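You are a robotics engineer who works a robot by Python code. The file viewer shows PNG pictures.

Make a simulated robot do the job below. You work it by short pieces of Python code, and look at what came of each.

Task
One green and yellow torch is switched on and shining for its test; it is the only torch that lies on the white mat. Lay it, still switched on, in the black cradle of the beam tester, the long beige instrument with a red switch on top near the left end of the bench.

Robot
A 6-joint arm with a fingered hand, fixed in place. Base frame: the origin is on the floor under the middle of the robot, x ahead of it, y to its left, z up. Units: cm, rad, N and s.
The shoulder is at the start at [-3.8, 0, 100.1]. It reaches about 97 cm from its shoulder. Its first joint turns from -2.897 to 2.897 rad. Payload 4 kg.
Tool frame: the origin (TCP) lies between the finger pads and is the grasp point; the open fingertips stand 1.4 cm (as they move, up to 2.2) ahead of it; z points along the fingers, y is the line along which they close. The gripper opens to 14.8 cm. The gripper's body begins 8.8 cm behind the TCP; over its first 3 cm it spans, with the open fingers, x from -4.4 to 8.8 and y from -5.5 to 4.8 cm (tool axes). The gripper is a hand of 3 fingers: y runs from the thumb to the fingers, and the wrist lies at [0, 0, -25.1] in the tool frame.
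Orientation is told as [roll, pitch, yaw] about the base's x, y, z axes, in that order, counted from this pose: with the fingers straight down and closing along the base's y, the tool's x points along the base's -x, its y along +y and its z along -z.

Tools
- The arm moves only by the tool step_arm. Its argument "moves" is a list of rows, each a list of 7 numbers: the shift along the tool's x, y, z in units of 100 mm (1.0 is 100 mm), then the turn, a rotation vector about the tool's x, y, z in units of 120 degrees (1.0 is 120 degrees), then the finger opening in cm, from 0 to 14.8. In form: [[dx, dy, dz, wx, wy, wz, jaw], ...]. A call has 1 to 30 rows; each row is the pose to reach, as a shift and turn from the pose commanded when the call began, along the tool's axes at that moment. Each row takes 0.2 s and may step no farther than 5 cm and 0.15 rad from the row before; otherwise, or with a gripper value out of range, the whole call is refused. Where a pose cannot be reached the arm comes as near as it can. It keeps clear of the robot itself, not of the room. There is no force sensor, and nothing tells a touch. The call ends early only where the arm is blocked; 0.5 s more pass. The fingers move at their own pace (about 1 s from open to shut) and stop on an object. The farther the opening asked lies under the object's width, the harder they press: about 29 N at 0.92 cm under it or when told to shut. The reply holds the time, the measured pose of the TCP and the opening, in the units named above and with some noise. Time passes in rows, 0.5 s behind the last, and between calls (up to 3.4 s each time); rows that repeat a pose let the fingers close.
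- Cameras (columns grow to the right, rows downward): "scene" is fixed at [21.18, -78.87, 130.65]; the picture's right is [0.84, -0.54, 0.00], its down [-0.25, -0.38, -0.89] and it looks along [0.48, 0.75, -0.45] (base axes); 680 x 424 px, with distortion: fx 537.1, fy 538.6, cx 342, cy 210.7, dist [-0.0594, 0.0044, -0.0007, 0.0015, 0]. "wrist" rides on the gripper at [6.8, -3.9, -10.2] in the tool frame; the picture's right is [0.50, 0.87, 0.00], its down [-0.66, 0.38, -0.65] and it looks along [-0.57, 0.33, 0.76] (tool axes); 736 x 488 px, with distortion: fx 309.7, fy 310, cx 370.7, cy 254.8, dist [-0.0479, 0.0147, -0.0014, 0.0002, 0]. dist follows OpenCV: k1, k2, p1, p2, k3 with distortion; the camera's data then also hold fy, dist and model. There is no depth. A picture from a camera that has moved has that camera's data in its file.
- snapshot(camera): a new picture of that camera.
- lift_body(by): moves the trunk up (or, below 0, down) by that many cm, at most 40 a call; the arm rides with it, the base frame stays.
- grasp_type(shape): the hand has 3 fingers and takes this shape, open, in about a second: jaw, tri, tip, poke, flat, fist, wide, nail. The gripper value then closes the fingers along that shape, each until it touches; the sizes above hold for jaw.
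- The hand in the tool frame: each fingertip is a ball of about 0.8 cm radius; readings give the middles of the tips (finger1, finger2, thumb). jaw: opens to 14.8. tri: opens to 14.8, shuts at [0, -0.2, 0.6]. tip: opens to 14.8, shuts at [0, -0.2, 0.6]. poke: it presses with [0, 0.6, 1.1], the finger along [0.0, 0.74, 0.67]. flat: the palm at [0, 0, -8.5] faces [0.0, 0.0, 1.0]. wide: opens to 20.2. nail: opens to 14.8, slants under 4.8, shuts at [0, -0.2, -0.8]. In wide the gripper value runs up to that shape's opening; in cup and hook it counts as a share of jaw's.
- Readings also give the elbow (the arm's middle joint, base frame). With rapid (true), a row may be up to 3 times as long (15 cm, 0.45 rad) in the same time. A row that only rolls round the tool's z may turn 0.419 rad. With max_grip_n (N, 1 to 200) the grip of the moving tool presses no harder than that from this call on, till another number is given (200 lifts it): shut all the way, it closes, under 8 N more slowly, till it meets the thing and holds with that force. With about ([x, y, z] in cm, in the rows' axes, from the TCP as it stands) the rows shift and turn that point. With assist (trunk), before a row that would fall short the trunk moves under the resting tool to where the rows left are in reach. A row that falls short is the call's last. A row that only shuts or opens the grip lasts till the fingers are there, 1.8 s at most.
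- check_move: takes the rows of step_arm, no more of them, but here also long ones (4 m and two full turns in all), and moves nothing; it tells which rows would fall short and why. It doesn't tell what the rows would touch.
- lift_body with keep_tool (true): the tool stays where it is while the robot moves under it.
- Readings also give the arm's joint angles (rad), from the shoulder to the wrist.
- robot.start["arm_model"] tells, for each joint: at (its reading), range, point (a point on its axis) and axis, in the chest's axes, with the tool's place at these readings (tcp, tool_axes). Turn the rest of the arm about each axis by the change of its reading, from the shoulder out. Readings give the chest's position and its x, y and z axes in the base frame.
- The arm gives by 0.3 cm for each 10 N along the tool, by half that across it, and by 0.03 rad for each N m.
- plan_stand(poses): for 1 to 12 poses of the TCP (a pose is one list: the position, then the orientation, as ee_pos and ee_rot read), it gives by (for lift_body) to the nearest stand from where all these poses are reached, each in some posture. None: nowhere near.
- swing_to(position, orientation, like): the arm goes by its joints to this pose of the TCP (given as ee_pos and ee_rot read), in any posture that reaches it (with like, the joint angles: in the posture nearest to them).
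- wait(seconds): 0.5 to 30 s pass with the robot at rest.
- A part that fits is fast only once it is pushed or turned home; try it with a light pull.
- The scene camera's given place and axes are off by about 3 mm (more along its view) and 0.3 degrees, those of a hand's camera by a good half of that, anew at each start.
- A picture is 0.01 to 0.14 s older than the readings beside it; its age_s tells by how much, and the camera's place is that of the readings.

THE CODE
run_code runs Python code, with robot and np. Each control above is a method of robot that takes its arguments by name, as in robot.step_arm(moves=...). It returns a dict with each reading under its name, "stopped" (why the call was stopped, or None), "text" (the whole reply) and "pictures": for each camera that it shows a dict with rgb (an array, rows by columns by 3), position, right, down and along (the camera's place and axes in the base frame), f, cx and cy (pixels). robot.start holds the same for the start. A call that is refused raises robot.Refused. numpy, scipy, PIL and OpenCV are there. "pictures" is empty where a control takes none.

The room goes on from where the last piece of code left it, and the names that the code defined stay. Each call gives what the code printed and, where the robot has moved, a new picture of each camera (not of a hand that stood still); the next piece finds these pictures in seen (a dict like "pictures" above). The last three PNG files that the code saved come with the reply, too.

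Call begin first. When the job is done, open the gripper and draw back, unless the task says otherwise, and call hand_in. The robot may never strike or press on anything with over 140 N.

Request:
begin()

```text
The code runs in /workdir/runs/start0.
t: 0.0
ee_pos: [45.06, 2.45, 107.51]
ee_rot: [0.001, 0.0, 0.001]
width: 14.76
shape: jaw
fingertips: [[7.14, 4.09, 0.62], [-7.07, 4.09, 0.67], [0.04, -8.31, 0.55]]
joint angles: [-0.061, 0.089, 0.0, 1.463, -0.012, 1.393, -1.51]
elbow: [10.5, 0.49, 134.91]
trunk travel left (down, up): [-15.0, 16.7]
chest position: [-6.74, 0.01, 100.53]
chest axes: [[0.9806, -0.0002, -0.196], [0.0002, 1.0, 0.0], [0.196, 0.0, 0.9806]]
at 0 s; pictures: scene, wrist
```

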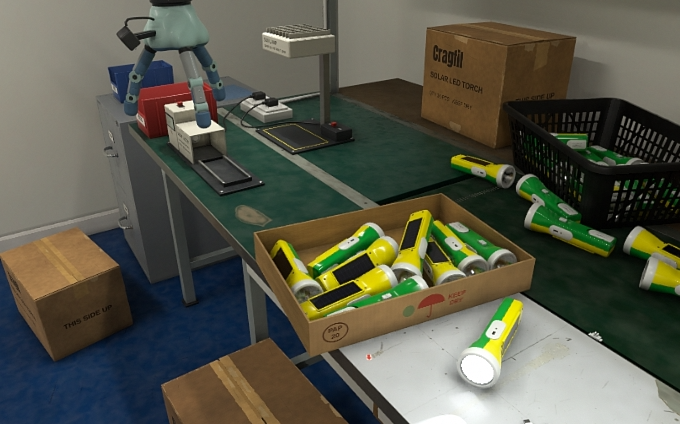

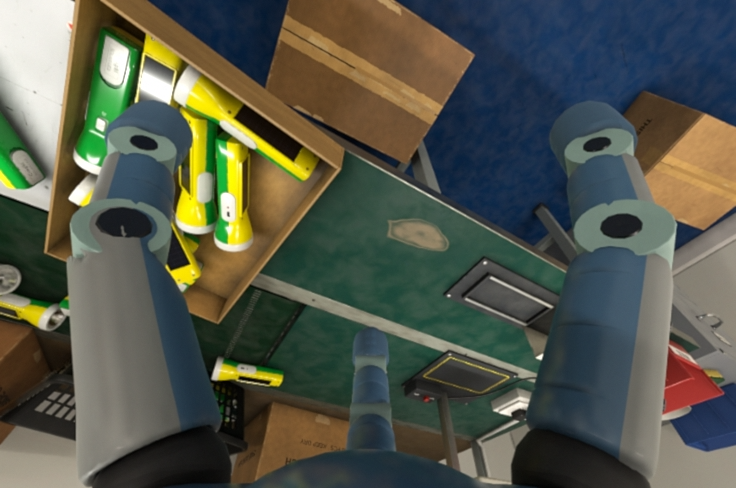

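```python
import cv2, json
from PIL import Image
st=robot.start
for k,v in st.items():
    if k=='pictures':
        for c,p in v.items():
            print(c,{kk:(vv if kk!='rgb' else vv.shape) for kk,vv in p.items()})
    else: print(k,v)
im=st['pictures']['scene']['rgb']
Image.fromarray(im).resize((1700,1060),Image.LANCZOS).save('s.png')
Image.fromarray(im[70:220,130:330]).resize((1200,900),Image.LANCZOS).save('s1.png')
Image.fromarray(im[270:424,400:600]).resize((1200,924),Image.LANCZOS).save('s2.png')
```

```text
stopped None
text t: 0.0
ee_pos: [45.06, 2.45, 107.51]
ee_rot: [0.001, 0.0, 0.001]
width: 14.76
shape: jaw
fingertips: [[7.14, 4.09, 0.62], [-7.07, 4.09, 0.67], [0.04, -8.31, 0.55]]
joint angles: [-0.061, 0.089, 0.0, 1.463, -0.012, 1.393, -1.51]
elbow: [10.5, 0.49, 134.91]
trunk travel left (down, up): [-15.0, 16.7]
chest position: [-6.74, 0.01, 100.53]
chest axes: [[0.9806, -0.0002, -0.196], [0.0002, 1.0, 0.0], [0.196, 0.0, 0.9806]]
t 0.0
ee_pos [45.06, 2.45, 107.51]
ee_rot [0.001, 0.0, 0.001]
width 14.76
shape jaw
fingertips [[7.14, 4.09, 0.62], [-7.07, 4.09, 0.67], [0.04, -8.31, 0.55]]
joint angles [-0.061, 0.089, 0.0, 1.463, -0.012, 1.393, -1.51]
elbow [10.5, 0.49, 134.91]
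trunk travel left (down, up) [-15.0, 16.7]
chest position [-6.74, 0.01, 100.53]
chest axes [[0.9806, -0.0002, -0.196], [0.0002, 1.0, 0.0], [0.196, 0.0, 0.9806]]
scene {'position': array([ 21.18, -78.87, 130.65]), 'right': array([ 0.84  , -0.5426,  0.    ]), 'down': array([-0.2463, -0.3813, -0.891 ]), 'along': array([ 0.4835,  0.7484, -0.4539]), 'f': 537.1, 'cx': 342.0, 'cy': 210.7, 'fy': 538.6, 'dist': array([-0.0594,  0.0044, -0.0007,  0.0015,  0.    ]), 'model': 'radial', 'age_s': 0.028, 'rgb': (424, 680, 3)}
wrist {'position': array([ 38.32,  -1.37, 117.67]), 'right': array([-0.4991,  0.8666,  0.0012]), 'down': array([0.6562, 0.3769, 0.6538]), 'along': array([ 0.5661,  0.3271, -0.7567]), 'f': 309.7, 'cx': 370.7, 'cy': 254.8, 'fy': 310.0, 'dist': array([-0.0479,  0.0147, -0.0014,  0.0002,  0.    ]), 'model': 'radial', 'age_s': 0.023, 'rgb': (488, 736, 3)}
arm_model {'at': [-0.06056, 0.08901, 0.0, 1.46189, -0.01204, 1.39347, -1.50884], 'range': [[-2.86234, 2.86234], [-1.46608, 2.05949], [0.0, 0.0], [0.03491, 2.56563], [-2.86234, 2.86234], [-2.00713, 2.00713], [-3.00197, 3.00197]], 'point': [[3.0, 0.0, -16.75], [3.0, 0.0, 0.0], [4.0, 0.06, 11.19], [10.1, 0.43, 36.95], [21.06, 1.1, 40.97], [44.52, 2.52, 41.44], [45.89, 2.52, 34.58]], 'axis': [[0.0, 0.0, -1.0], [-0.0606, 0.9982, 0.0], [0.0, 0.0, 0.0], [-0.0606, 0.9982, 0.0], [0.998, 0.0606, 0.0198], [-0.0604, 0.9981, -0.0121], [0.1962, 0.0, -0.9806]], 'slides': [False, False, False, False, False, False, False], 'tcp': [49.43, 2.52, 16.86], 'tool_axes': [[-0.9806, 0.0003, -0.1962], [0.0003, 1.0, 0.0001], [0.1962, 0.0, -0.9806]]}
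at 0 s; pictures: s.png, s1.png, s2.png
```

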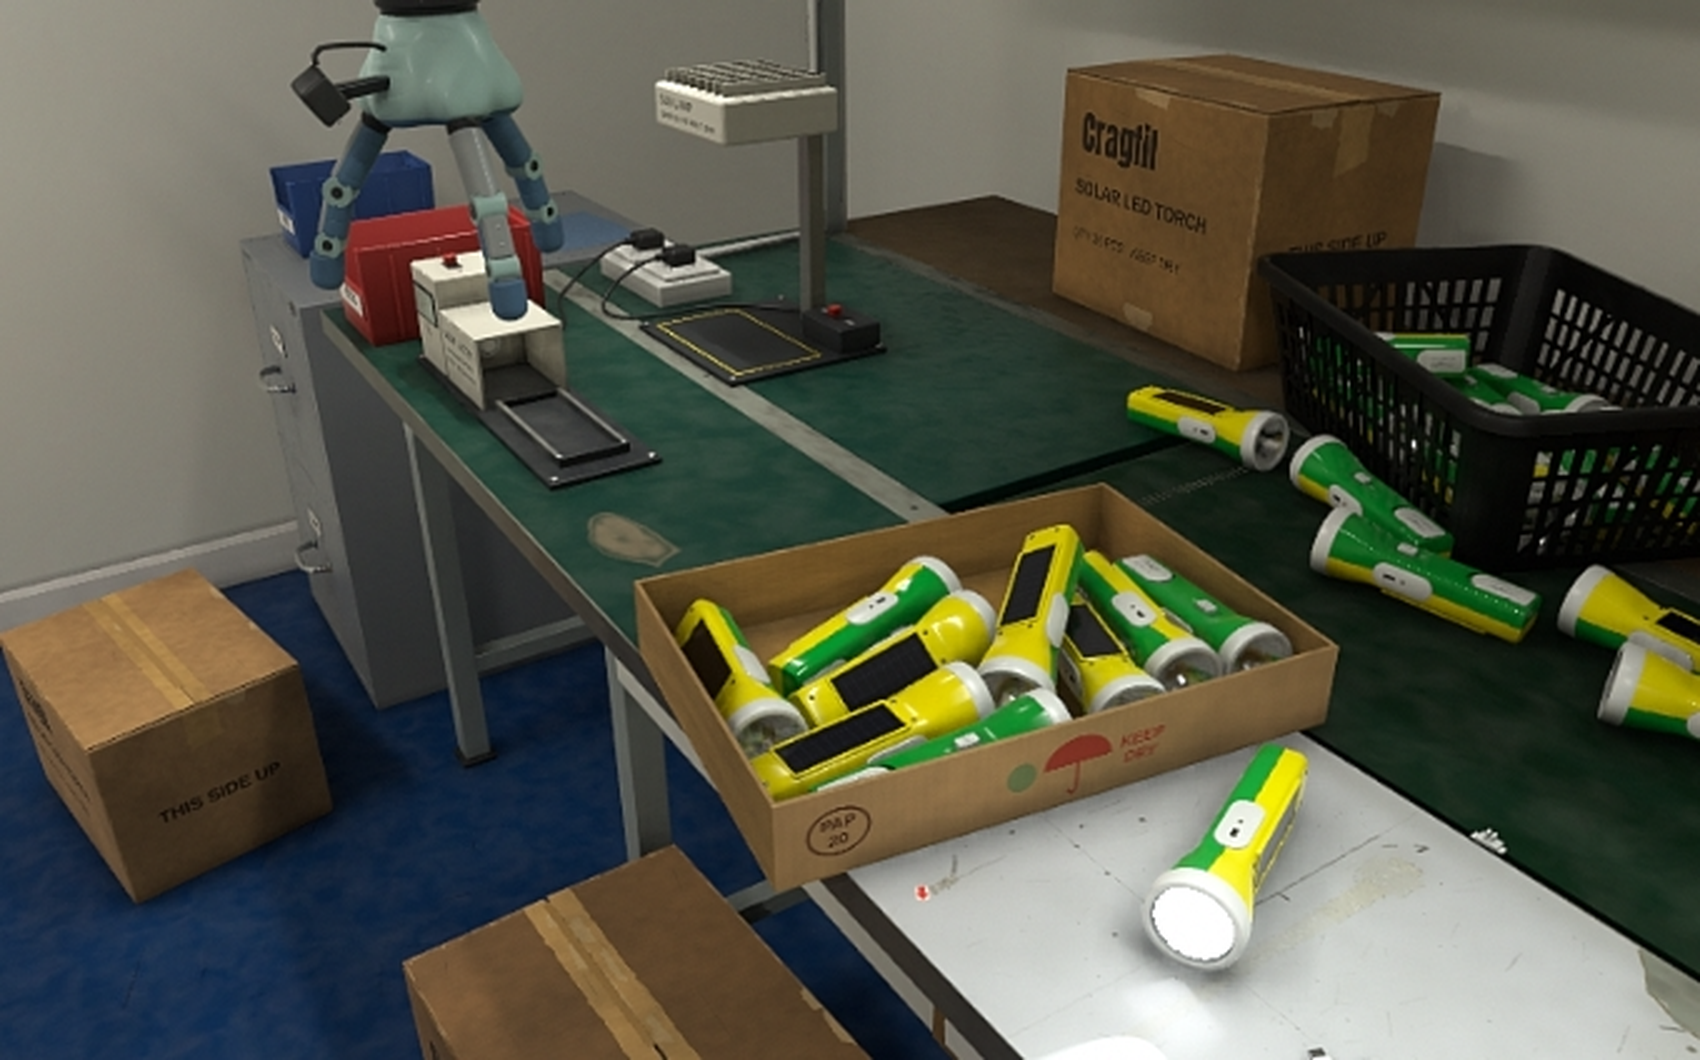

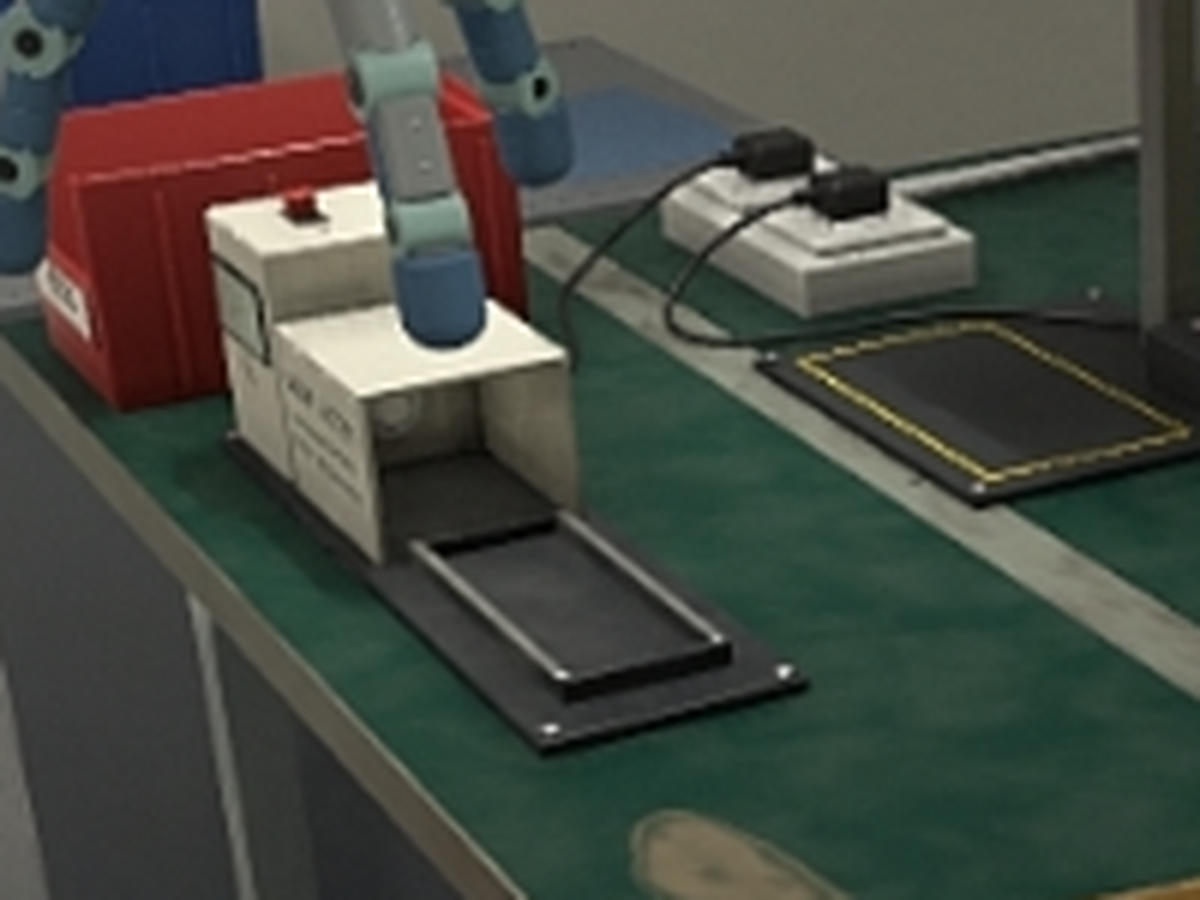

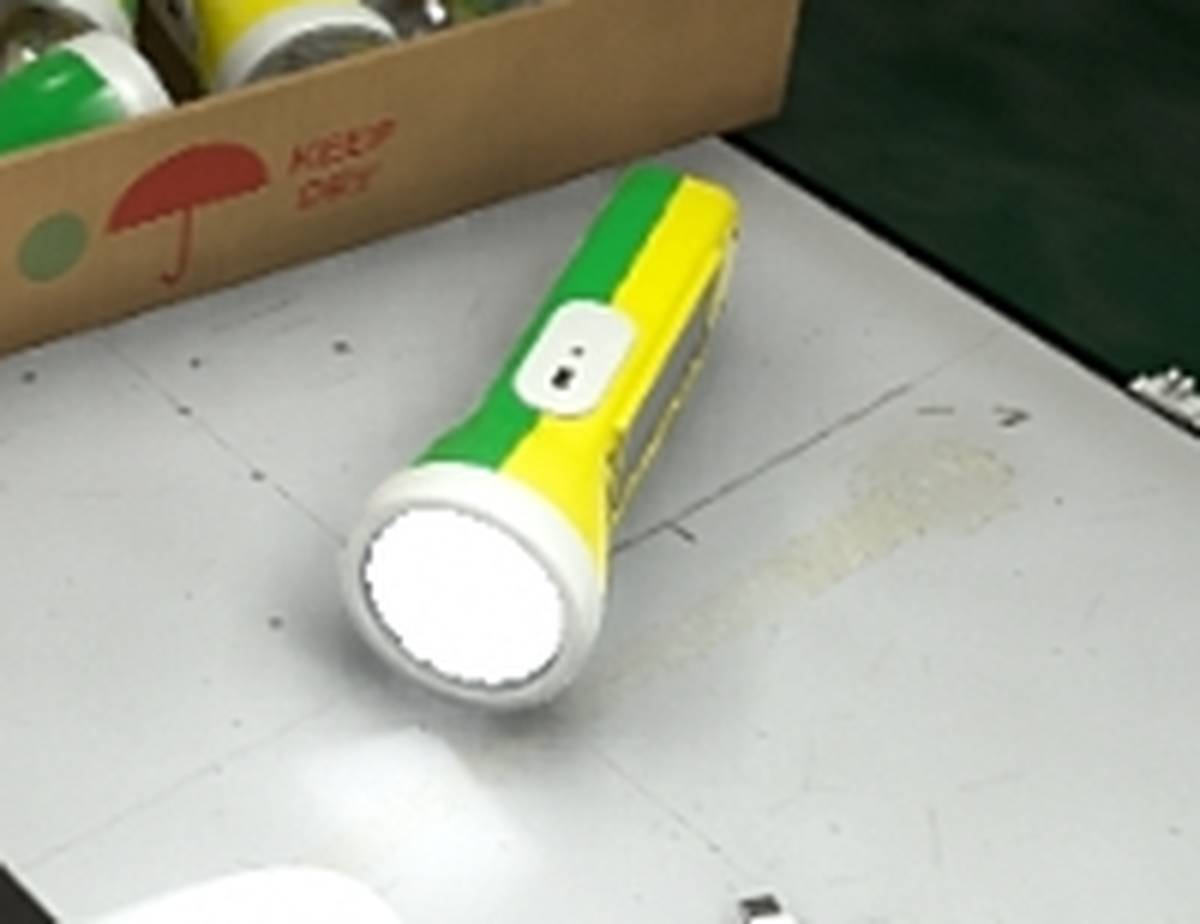

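```python
from scipy.spatial.transform import Rotation as Rot
np.set_printoptions(precision=2,suppress=True)
def KD(p): return np.array([[p['f'],0,p['cx']],[0,p['fy'],p['cy']],[0,0,1.]]),np.array(p['dist'],float)
def ray(p,uv):
    K,D=KD(p)
    n=cv2.undistortPoints(np.array([[uv]],float),K,D)[0,0]
    d=n[0]*np.array(p['right'])+n[1]*np.array(p['down'])+np.array(p['along'])
    return np.array(p['position'],float),d/np.linalg.norm(d)
def onz(p,uv,z):
    o,d=ray(p,uv); return o+d*(z-o[2])/d[2]
def tri(obs):
    A=np.zeros((3,3));b=np.zeros(3);rs=[]
    for p,uv in obs:
        o,d=ray(p,uv);M=np.eye(3)-np.outer(d,d);A+=M;b+=M@o;rs.append((o,M))
    X=np.linalg.solve(A,b)
    return X,[round(float(np.linalg.norm(M@(X-o))),2) for o,M in rs]
def proj(p,X):
    X=np.atleast_2d(np.array(X,float))-np.array(p['position'])
    c=np.stack([X@np.array(p['right']),X@np.array(p['down']),X@np.array(p['along'])],1)
    K,D=KD(p)
    return cv2.projectPoints(c,np.zeros(3),np.zeros(3),K,D)[0][:,0]
def crop(p,x0,y0,x1,y1,s,name,grid=True):
    im=p['rgb'] if isinstance(p,dict) else p
    a=np.array(Image.fromarray(im[y0:y1,x0:x1]).resize(((x1-x0)*s,(y1-y0)*s),Image.BICUBIC)).copy()
    if grid:
        for x in range((x0//20+1)*20,x1,20):
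            X=int((x-x0+.5)*s);cv2.line(a,(X,0),(X,10),(255,0,255),1);cv2.putText(a,str(x),(X-14,24),0,.45,(255,0,255),1)
        for y in range((y0//20+1)*20,y1,20):
            Y=int((y-y0+.5)*s);cv2.line(a,(0,Y),(10,Y),(255,0,255),1);cv2.putText(a,str(y),(12,Y+5),0,.45,(255,0,255),1)
    Image.fromarray(a).save(name)
S0=st['pictures']['scene'];W0=st['pictures']['wrist']
print(tri([(S0,(220,195)),(W0,(484,257))]))
print(tri([(S0,(264.3,184)),(W0,(444,294))]))
print('tray corner',tri([(S0,(254,232.5)),(W0,(344,150))]))
print('tray corner',tri([(S0,(441,193)),(W0,(219,323))]))
print('stain',tri([(S0,(252,215)),(W0,(418,234))]))
crop(W0,380,220,620,440,5,'w.png')
```

```text
(array([59.87, 34.98, 75.54]), [0.14, 0.14])
(array([71.52, 34.97, 75.53]), [0.02, 0.02])
tray corner (array([53.64,  3.08, 81.56]), [1.0, 1.0])
tray corner (array([95.78, -2.51, 81.39]), [0.23, 0.23])
stain (array([62.04, 21.68, 75.21]), [0.06, 0.06])
at 0 s; pictures: w.png
```

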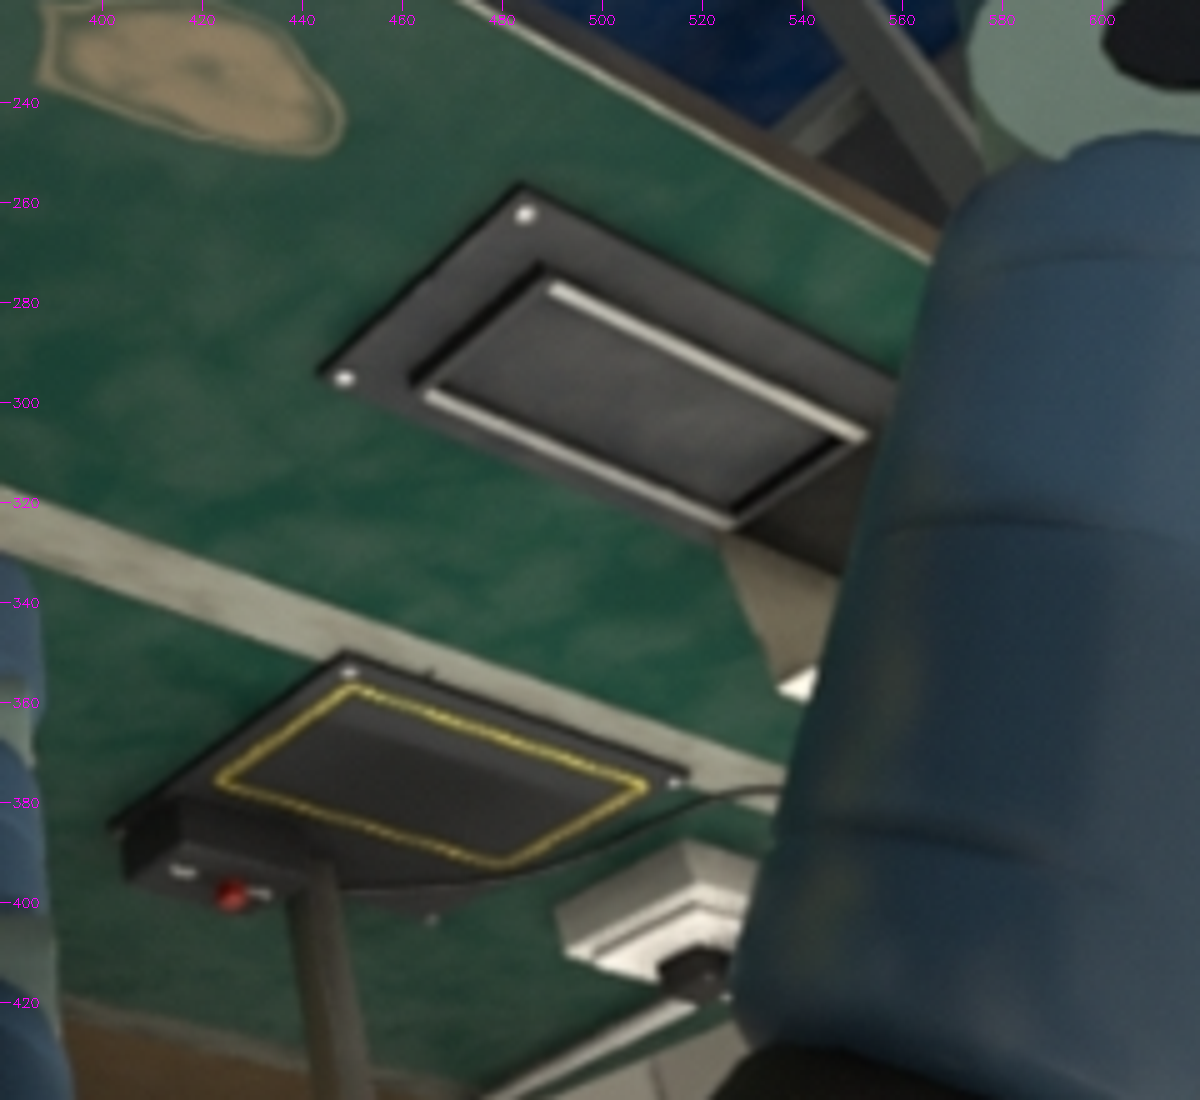

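```python
for n,s,w in [('railA near',(130+562/6,70+676/6),(380+551/5,220+288/5)),('railB near',(130+719/6,70+641/6),(380+428/5,220+395/5)),('railA far',(130+413/6,70+545/6),(380+866/5,220+436/5)),('railB far',(130+560/6,70+513/6),(380+733/5,220+526/5))]:
    s=np.array(s)-.5;w=np.array(w)-.5
    print(n,tri([(S0,s),(W0,w)]))
print('lens',onz(S0,(477,369),78.3),'tail',onz(S0,(513,301),79),'sw',onz(S0,(494.5,330),80))
print(robot.plan_stand(poses=[[70,-22,78,0,0,0.8],[70,-22,100,0,0,0.8],[65.5,45,79,0,0,1.57],[65.5,45,79,0,0,-1.57]]))
```

```text
railA near (array([62.03, 37.81, 77.37]), [0.18, 0.18])
railB near (array([69.02, 37.97, 77.21]), [0.14, 0.14])
railA far (array([61.99, 55.76, 77.14]), [0.21, 0.21])
railB far (array([68.84, 55.3 , 77.38]), [0.17, 0.17])
lens [ 66.61 -42.58  78.3 ] tail [ 81.94 -35.28  79.  ] sw [ 73.06 -39.44  80.  ]
{'stopped': None, 'text': 'by: None', 'by': None, 'pictures': {}}
at 0 s; pictures: scene, wrist
```

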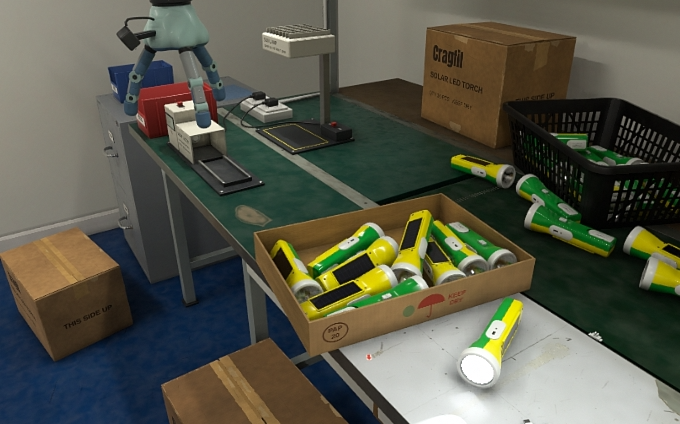

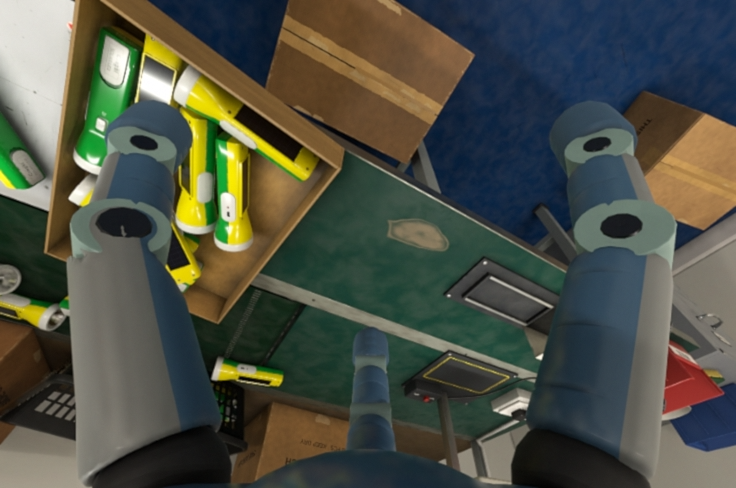

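```python
R0=np.diag([-1.,1,-1])
def R_of(rpy): return Rot.from_euler('xyz',rpy).as_matrix()@R0
def rpy_of(R): return Rot.from_matrix(R@R0.T).as_euler('xyz')
for P,yaw in [([75,-38.5,77],0.445),([65.5,45,79],-1.57),([65.5,45,79],1.57)]:
  for tilt in [0,10,20,30,40]:
    u=np.array([P[0]+3.8,P[1],0]);u/=np.linalg.norm(u)
    ax=np.cross([0,0,-1],u)
    R=Rot.from_rotvec(ax*np.radians(tilt)).as_matrix()@R_of([0,0,yaw])
    print(P,yaw,tilt,R[:,2],robot.plan_stand(poses=[list(P)+list(rpy_of(R))])['text'])
```

```text
[75, -38.5, 77] 0.445 0 [ 0.  0. -1.] by: None
[75, -38.5, 77] 0.445 10 [ 0.16 -0.08 -0.98] by: None
[75, -38.5, 77] 0.445 20 [ 0.31 -0.15 -0.94] by: None
[75, -38.5, 77] 0.445 30 [ 0.45 -0.22 -0.87] by: None
[75, -38.5, 77] 0.445 40 [ 0.58 -0.28 -0.77] by: None
[65.5, 45, 79] -1.57 0 [ 0.  0. -1.] by: None
[65.5, 45, 79] -1.57 10 [ 0.15  0.09 -0.98] by: None
[65.5, 45, 79] -1.57 20 [ 0.29  0.19 -0.94] by: None
[65.5, 45, 79] -1.57 30 [ 0.42  0.27 -0.87] by: None
[65.5, 45, 79] -1.57 40 [ 0.54  0.35 -0.77] by: -10.0
[65.5, 45, 79] 1.57 0 [ 0.  0. -1.] by: None
[65.5, 45, 79] 1.57 10 [ 0.15  0.09 -0.98] by: None
[65.5, 45, 79] 1.57 20 [ 0.29  0.19 -0.94] by: None
[65.5, 45, 79] 1.57 30 [ 0.42  0.27 -0.87] by: None
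[65.5, 45, 79] 1.57 40 [ 0.54  0.35 -0.77] by: -10.0
at 0 s; pictures: scene, wrist
```

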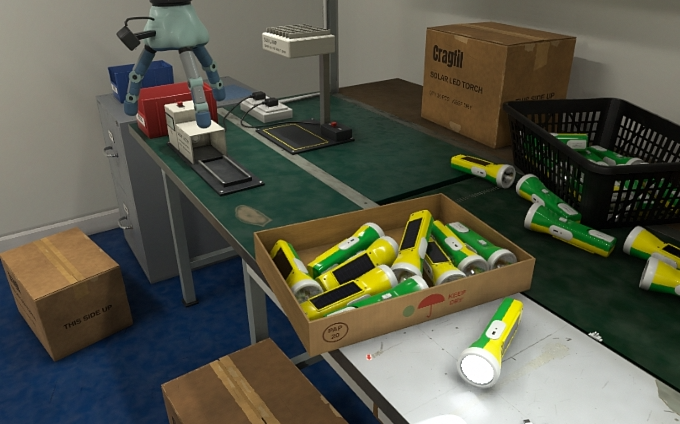

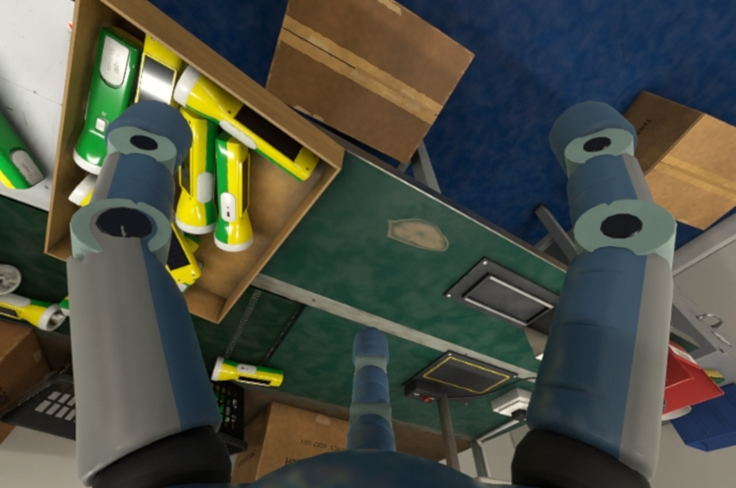

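```python
print('tail',tri([(S0,(513,302)),(W0,(24,183))]))
def show(r,keys=('t','ee_pos','ee_rot','width','joint angles','elbow','trunk travel left (down, up)','chest position','chest axes','stopped')):
    print({k:r.get(k) for k in keys})
r=robot.lift_body(by=-7,keep_tool=True);print(r['text'])
r=robot.lift_body(by=-7,keep_tool=True);print(r['text'])
```

```text
tail (array([ 81.9 , -35.07,  78.16]), [0.53, 0.53])
t: 1.8
ee_pos: [45.06, 2.53, 107.64]
ee_rot: [0.001, 0.0, 0.001]
width: 14.76
shape: jaw
fingertips: [[7.14, 4.09, 0.62], [-7.07, 4.09, 0.67], [0.04, -8.31, 0.55]]
joint angles: [-0.066, 0.038, 0.0, 1.276, -0.016, 1.6, -1.506]
elbow: [10.45, 0.18, 127.99]
trunk travel left (down, up): [-8.0, 23.7]
chest position: [-5.68, 0.01, 93.44]
chest axes: [[0.9745, 0.0, -0.2246], [0.0, 1.0, 0.0], [0.2246, 0.0, 0.9745]]
t: 3.4
ee_pos: [45.05, 2.53, 107.59]
ee_rot: [0.001, 0.0, 0.001]
width: 14.76
shape: jaw
fingertips: [[7.14, 4.09, 0.62], [-7.07, 4.09, 0.67], [0.04, -8.31, 0.55]]
joint angles: [-0.075, 0.024, 0.0, 1.066, -0.019, 1.805, -1.501]
elbow: [12.18, 0.3, 121.15]
trunk travel left (down, up): [-1.0, 30.7]
chest position: [-4.14, -0.08, 86.51]
chest axes: [[0.97, 0.0, -0.2432], [0.0, 1.0, 0.0], [0.2432, 0.0, 0.97]]
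at 3 s; pictures: scene, wrist
```

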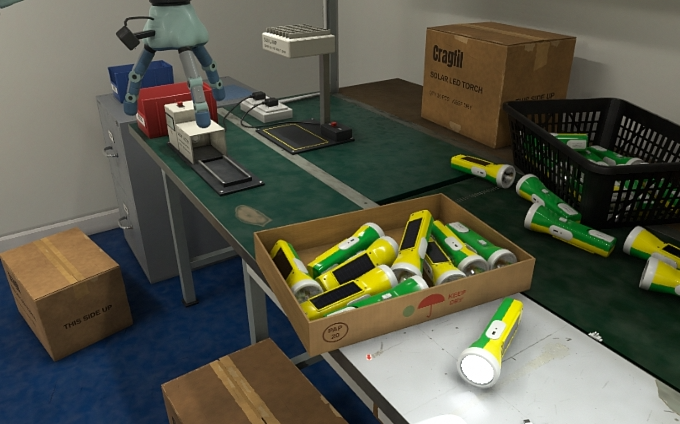

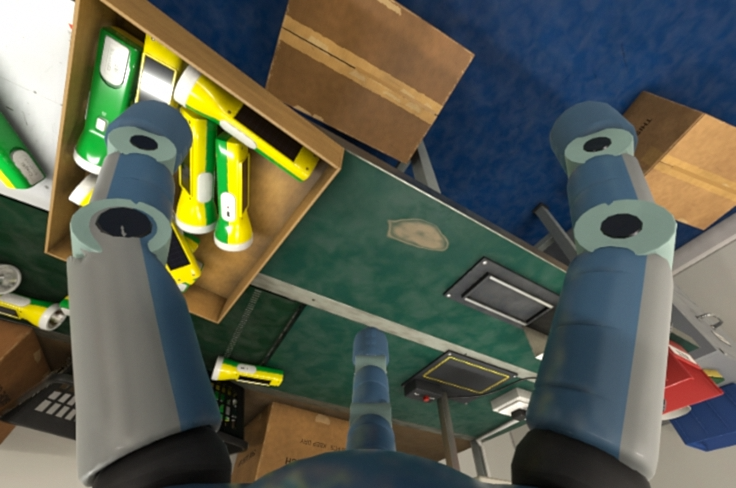

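```python
from scipy.optimize import least_squares
AM=st['arm_model']
cur=r
def chestT(r):
    return np.array(r['chest axes']).T, np.array(r['chest position'])
def fk(q,r=None,pts=False):
    r=r or cur
    R=np.eye(3);t=np.zeros(3);P=[]
    for i in range(7):
        a=np.array(AM['axis'][i]);p=np.array(AM['point'][i])
        P.append(R@p+t)
        if np.linalg.norm(a)<.1: continue
        Ri=Rot.from_rotvec(a/np.linalg.norm(a)*(q[i]-AM['at'][i])).as_matrix()
        t=t+R@(p-Ri@p);R=R@Ri
    C,c=chestT(r)
    pos=C@(R@np.array(AM['tcp'])+t)+c;Rt=C@R@np.array(AM['tool_axes']).T
    if pts: return pos,Rt,[C@p+c for p in P]
    return pos,Rt
print(fk(r['joint angles']))
idx=[0,1,3,4,5,6]
lo=np.array(AM['range'])[idx,0];hi=np.array(AM['range'])[idx,1]
def ik(P,R,q0=None,r=None):
    q0=np.array(q0 if q0 is not None else cur['joint angles'],float)
    def f(x):
        q=np.zeros(7);q[idx]=x;p,Rt=fk(q,r)
        return np.r_[p-P,25*Rot.from_matrix(Rt@R.T).as_rotvec()]
    s=least_squares(f,np.clip(q0[idx],lo+1e-3,hi-1e-3),bounds=(lo,hi))
    q=np.zeros(7);q[idx]=s.x
    return q,np.linalg.norm(s.fun)
def row_to(P,R,jaw,P0,Rc):
    return list(Rc.T@(np.array(P)-P0)/10)+list(Rot.from_matrix(Rc.T@R).as_rotvec()/np.radians(120))+[jaw]
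def tilted(P,yaw,tilt,az=None):
    if az is None: az=np.degrees(np.arctan2(P[1],P[0]+2))
    u=np.array([np.cos(np.radians(az)),np.sin(np.radians(az)),0])
    return Rot.from_rotvec(np.cross([0,0,-1],u)*np.radians(tilt)).as_matrix()@R_of([0,0,yaw])
P0=np.array(cur['ee_pos']);Rc=R_of(cur['ee_rot'])
for P,yaw in [([75,-38.5,77],0.445),([65.5,45,79],1.57)]:
  for tilt in [20,25,30,35,40,45,50]:
    R=tilted(P,yaw,tilt)
    q,e=ik(np.array(P),R)
    print(P,tilt,q,round(e,2),np.linalg.norm(np.array(P)-25.1*R[:,2]-fk(q,pts=True)[2][1]))
    print('   ',robot.check_move(moves=[row_to(P,R,14.8,P0,Rc)])['text'])
```

```text
(array([ 45.07,   2.43, 107.56]), array([[-1.,  0.,  0.],
       [ 0.,  1., -0.],
       [-0., -0., -1.]]))
[75, -38.5, 77] 20 [ 0.5   1.07  0.    0.21  0.13  1.18 -2.5 ] 4.15 78.19442963571376
    would fall short: row 1 (row 1: the arm is stretched; short by 12.4 cm and 0.105 rad; no clear posture reaches the last pose from here; it does with the tool turned by [-0.175, -0.489, 0.017] rad about the base axes; with assist the robot looks for a place from which the rows are in reach)
fingertips at the last pose, as now bent (base frame): [[67.4, -38.2, 73.8], [79.7, -31.9, 76.8], [78.3, -45.9, 78.6]]
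[75, -38.5, 77] 25 [ 0.5   1.07  0.    0.21  0.13  1.13 -2.5 ] 2.64 76.0506318656225
    would fall short: row 1 (row 1: the arm is stretched; short by 7.9 cm and 0.087 rad; no clear posture reaches the last pose from here; it does with the tool turned by [-0.175, -0.489, 0.035] rad about the base axes; with assist the robot looks for a place from which the rows are in reach)
fingertips at the last pose, as now bent (base frame): [[67.7, -38.4, 73.2], [79.8, -31.9, 76.9], [78.2, -45.8, 79.2]]
[75, -38.5, 77] 30 [ 0.5   1.08  0.    0.21  0.13  1.08 -2.5 ] 1.15 73.95844610768116
    would fall short: row 1 (row 1: the arm is stretched; short by 3.4 cm and 0.035 rad; no clear posture reaches the last pose from here; it does with the tool turned by [-0.436, -0.244, -0.157] rad about the base axes; with assist the robot looks for a place from which the rows are in reach)
fingertips at the last pose, as now bent (base frame): [[68.0, -38.5, 72.6], [79.8, -31.9, 77.0], [78.0, -45.7, 79.7]]
[75, -38.5, 77] 35 [ 0.5   0.98  0.    0.43  0.14  0.9  -2.52] 0.0 71.93897984156757
    every row is in reach
fingertips at the last pose, as now bent (base frame): [[68.3, -38.7, 72.1], [79.7, -31.9, 77.1], [77.8, -45.6, 80.2]]
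[75, -38.5, 77] 40 [ 0.5   0.86  0.    0.72  0.17  0.65 -2.56] 0.0 70.01454253818541
    every row is in reach
fingertips at the last pose, as now bent (base frame): [[68.7, -38.9, 71.6], [79.7, -31.9, 77.2], [77.5, -45.5, 80.7]]
[75, -38.5, 77] 45 [ 0.5   0.79  0.    0.89  0.22  0.46 -2.61] 0.0 68.20842219951298
    every row is in reach
fingertips at the last pose, as now bent (base frame): [[69.2, -39.1, 71.2], [79.7, -31.9, 77.3], [77.2, -45.3, 81.1]]
[75, -38.5, 77] 50 [ 0.49  0.75  0.    1.02  0.31  0.29 -2.7 ] 0.0 66.5445329365723
    every row is in reach
fingertips at the last pose, as now bent (base frame): [[69.6, -39.4, 70.8], [79.7, -31.9, 77.4], [76.8, -45.2, 81.5]]
[65.5, 45, 79] 20 [-0.64  1.04  0.    0.21 -0.16  1.31 -2.53] 1.06 73.88237658733145
    would fall short: row 1 (row 1: the arm is stretched; short by 3.0 cm and 0.087 rad; no clear posture reaches the last pose from here; it does with the tool turned by [0.017, -0.506, -0.105] rad about the base axes; with assist the robot looks for a place from which the rows are in reach)
fingertips at the last pose, as now bent (base frame): [[62.0, 38.2, 75.8], [61.6, 52.1, 78.5], [73.6, 44.8, 80.6]]
[65.5, 45, 79] 25 [-0.64  0.91  0.    0.48 -0.17  1.11 -2.5 ] 0.0 71.72271740797555
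    every row is in reach
fingertips at the last pose, as now bent (base frame): [[62.2, 38.4, 75.2], [61.7, 52.2, 78.6], [73.5, 44.7, 81.2]]
[65.5, 45, 79] 30 [-0.64  0.79  0.    0.77 -0.19  0.87 -2.47] 0.0 69.60632806911879
    every row is in reach
fingertips at the last pose, as now bent (base frame): [[62.5, 38.5, 74.7], [61.7, 52.2, 78.6], [73.3, 44.6, 81.8]]
[65.5, 45, 79] 35 [-0.64  0.71  0.    0.95 -0.23  0.68 -2.43] 0.0 67.5541272009517
    every row is in reach
fingertips at the last pose, as now bent (base frame): [[62.9, 38.8, 74.2], [61.7, 52.2, 78.7], [73.0, 44.4, 82.3]]
[65.5, 45, 79] 40 [-0.64  0.66  0.    1.08 -0.28  0.51 -2.37] 0.0 65.58847471260289
    every row is in reach
fingertips at the last pose, as now bent (base frame): [[63.2, 39.0, 73.7], [61.7, 52.2, 78.8], [72.8, 44.3, 82.8]]
[65.5, 45, 79] 45 [-0.64  0.62  0.    1.2  -0.37  0.35 -2.28] 0.0 63.733008982804535
    every row is in reach
fingertips at the last pose, as now bent (base frame): [[63.6, 39.3, 73.3], [61.7, 52.2, 78.8], [72.5, 44.0, 83.3]]
[65.5, 45, 79] 50 [-0.63  0.6   0.    1.3  -0.61  0.2  -2.05] 0.0 62.012349858160746
    every row is in reach
fingertips at the last pose, as now bent (base frame): [[64.0, 39.5, 72.9], [61.7, 52.2, 78.9], [72.1, 43.8, 83.7]]
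at 3 s; pictures: scene, wrist
```

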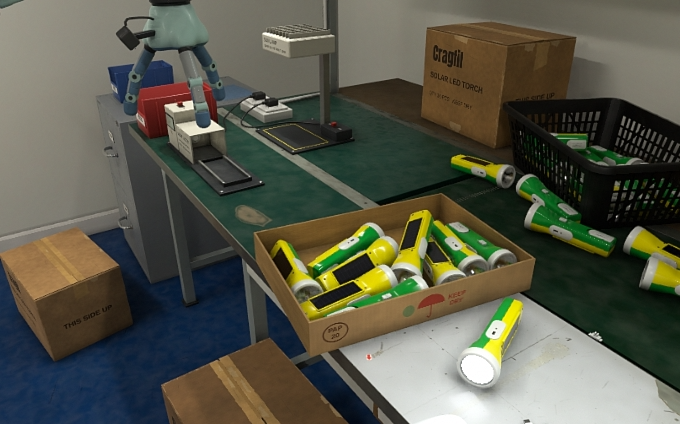

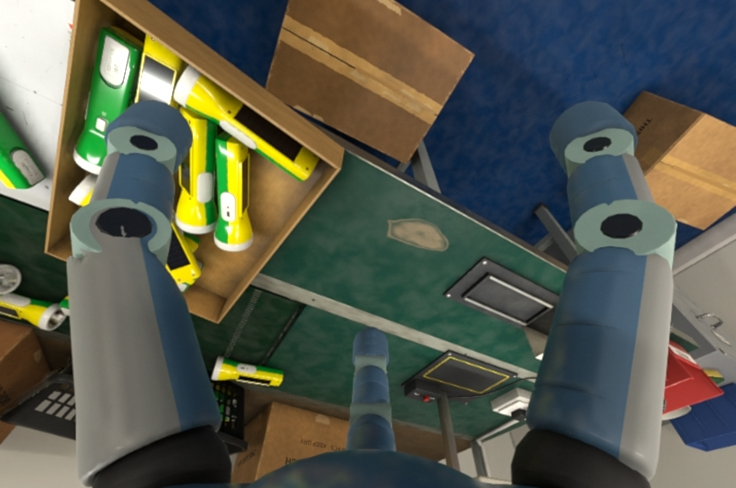

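```python
from scipy.spatial.transform import Slerp
cmdP=np.array(cur['ee_pos']);cmdR=R_of(cur['ee_rot']);cmdJ=14.8
def sync():
    global cmdP,cmdR
    cmdP=np.array(cur['ee_pos']);cmdR=R_of(cur['ee_rot'])
def mkrows(P,R,jaw,step=3.,rstep=.1):
    P=np.array(P,float)
    rv=Rot.from_matrix(cmdR.T@R).as_rotvec()
    n=int(max(1,np.ceil(np.linalg.norm(P-cmdP)/step),np.ceil(np.linalg.norm(rv)/rstep)))
    return [(cmdP+(P-cmdP)*(i+1)/n, cmdR@Rot.from_rotvec(rv*(i+1)/n).as_matrix()) for i in range(n)]
def goto(P=None,R=None,jaw=None,step=3.,rstep=.1,check=True,hold=0,quiet=False,**kw):
    global cmdP,cmdR,cmdJ,cur
    P=cmdP if P is None else P;R=cmdR if R is None else R;jaw=cmdJ if jaw is None else jaw
    W=mkrows(P,R,jaw,step,rstep);W+=[W[-1]]*hold
    while W:
        ch,W=W[:30],W[30:]
        rows=[row_to(p,Rr,jaw,cmdP,cmdR) for p,Rr in ch]
        if check:
            t=robot.check_move(moves=rows)['text']
            if 'every row is in reach' not in t: raise Exception(t)
        cur=robot.step_arm(moves=rows,**kw);cmdJ=jaw
        cmdP,cmdR=ch[-1]
        if cur['stopped']:
            print(cur['text']);raise Exception('stopped '+str(cur['stopped']))
    if not quiet: rep()
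    return cur
def rep():
    e=np.array(cur['ee_pos'])-cmdP;er=Rot.from_matrix(R_of(cur['ee_rot'])@cmdR.T).as_rotvec()
    print('t',cur['t'],'pos',cur['ee_pos'],'err',e,'rerr',np.round(er*57.3,1),'w',cur['width'],'q',cur['joint angles'],'tips',cur['fingertips'],'trunk',cur['trunk travel left (down, up)'])
def snap(c):
    return robot.snapshot(camera=c)['pictures'][c]
goto([55,30,98],R_of([0,0,0.1]))
C1=snap('wrist')
goto([57,42,96],tilted([57,42,96],-0.6,20))
C2=snap('wrist')
Image.fromarray(C1['rgb']).save('c1.png')
```

```text
Traceback (most recent call last):
  File "code7", line 33, in <module>
    goto([55,30,98],R_of([0,0,0.1]))
    ~~~~^^^^^^^^^^^^^^^^^^^^^^^^^^^^
  File "code7", line 21, in goto
    if 'every row is in reach' not in t: raise Exception(t)
                                         ^^^^^^^^^^^^^^^^^^
Exception: would fall short: row 11 (row 11: joint 5 at its end (1 is at the shoulder); short by 2.9 cm and 0.017 rad; the last pose is in reach with the trunk moved by 5.0 cm; with assist the robot looks for a place from which the rows are in reach)
fingertips at the last pose, as now bent (base frame): [[47.6, 33.3, 97.3], [61.7, 34.7, 97.3], [55.9, 21.8, 97.3]]
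at 3 s; pictures: scene, wrist
```

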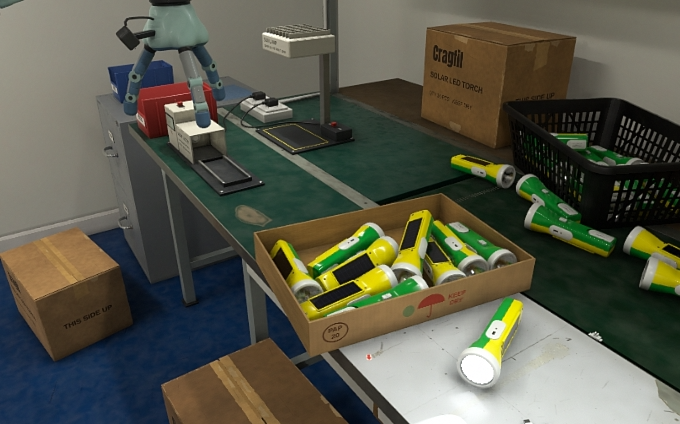

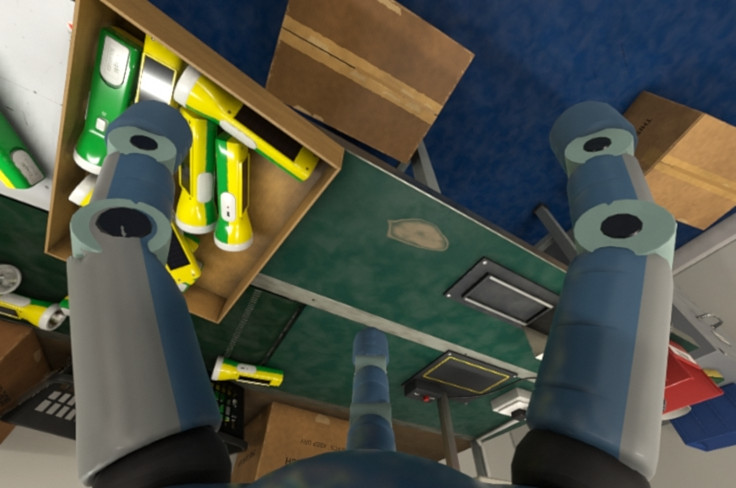

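```python
goto([56,31,94],tilted([56,31,94],0.1,10))
C1=snap('wrist')
goto([60,41,93],tilted([60,41,93],-0.5,25))
C2=snap('wrist')
Image.fromarray(C1['rgb']).save('c1.png')
```

```text
t 6.2 pos [55.91, 30.94, 93.95] err [-0.09 -0.06 -0.05] rerr [-0.3  0.2 -0.1] w 14.76 q [-0.583, 0.475, 0.0, 0.813, -0.148, 1.478, -1.11] tips [[7.14, 4.09, 0.62], [-7.07, 4.09, 0.67], [0.04, -8.31, 0.55]] trunk [-1.0, 30.7]
t 7.9 pos [60.07, 40.99, 92.81] err [ 0.07 -0.01 -0.19] rerr [0.1 0.3 0. ] w 14.76 q [-0.675, 0.579, 0.0, 0.735, -0.182, 1.201, -0.414] tips [[7.14, 4.09, 0.62], [-7.07, 4.09, 0.67], [0.04, -8.31, 0.55]] trunk [-1.0, 30.7]
at 8 s; pictures: scene, wrist, c1.png
```

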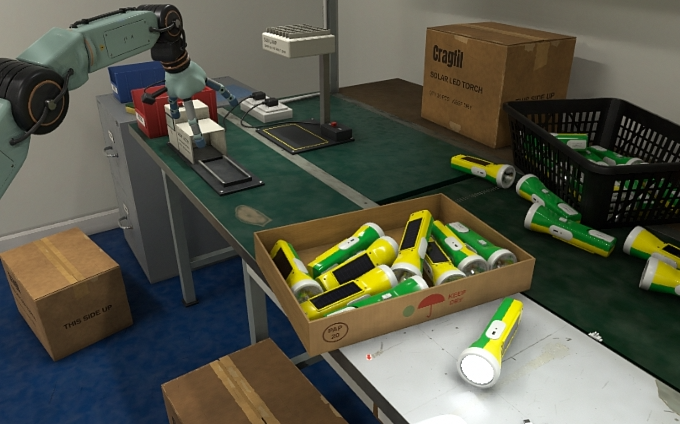

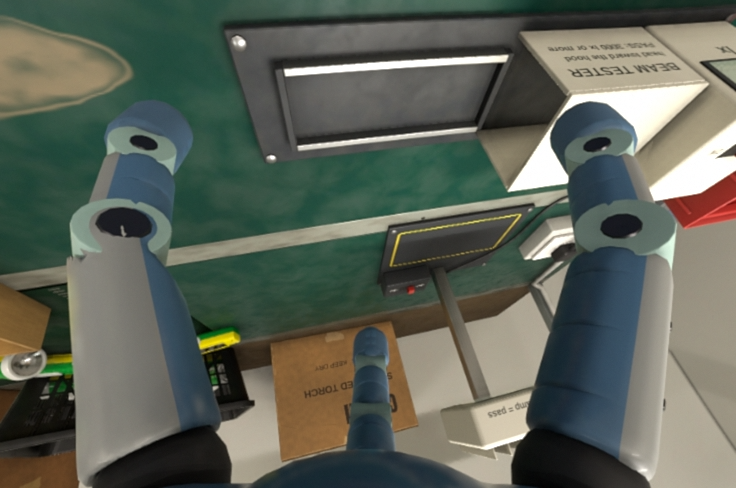

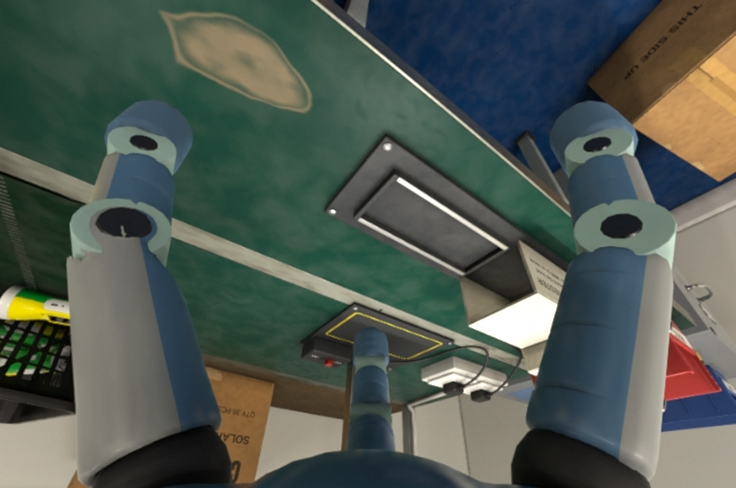

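```python
crop(C2,210,0,560,200,4,'a.png')
crop(C1,320,120,580,340,5,'b.png')
Image.fromarray(C2['rgb'][10:130,500:736][::-1,::-1]).resize((1180,600),Image.BICUBIC).save('c.png')
```

```text
at 8 s; pictures: a.png, b.png, c.png
```

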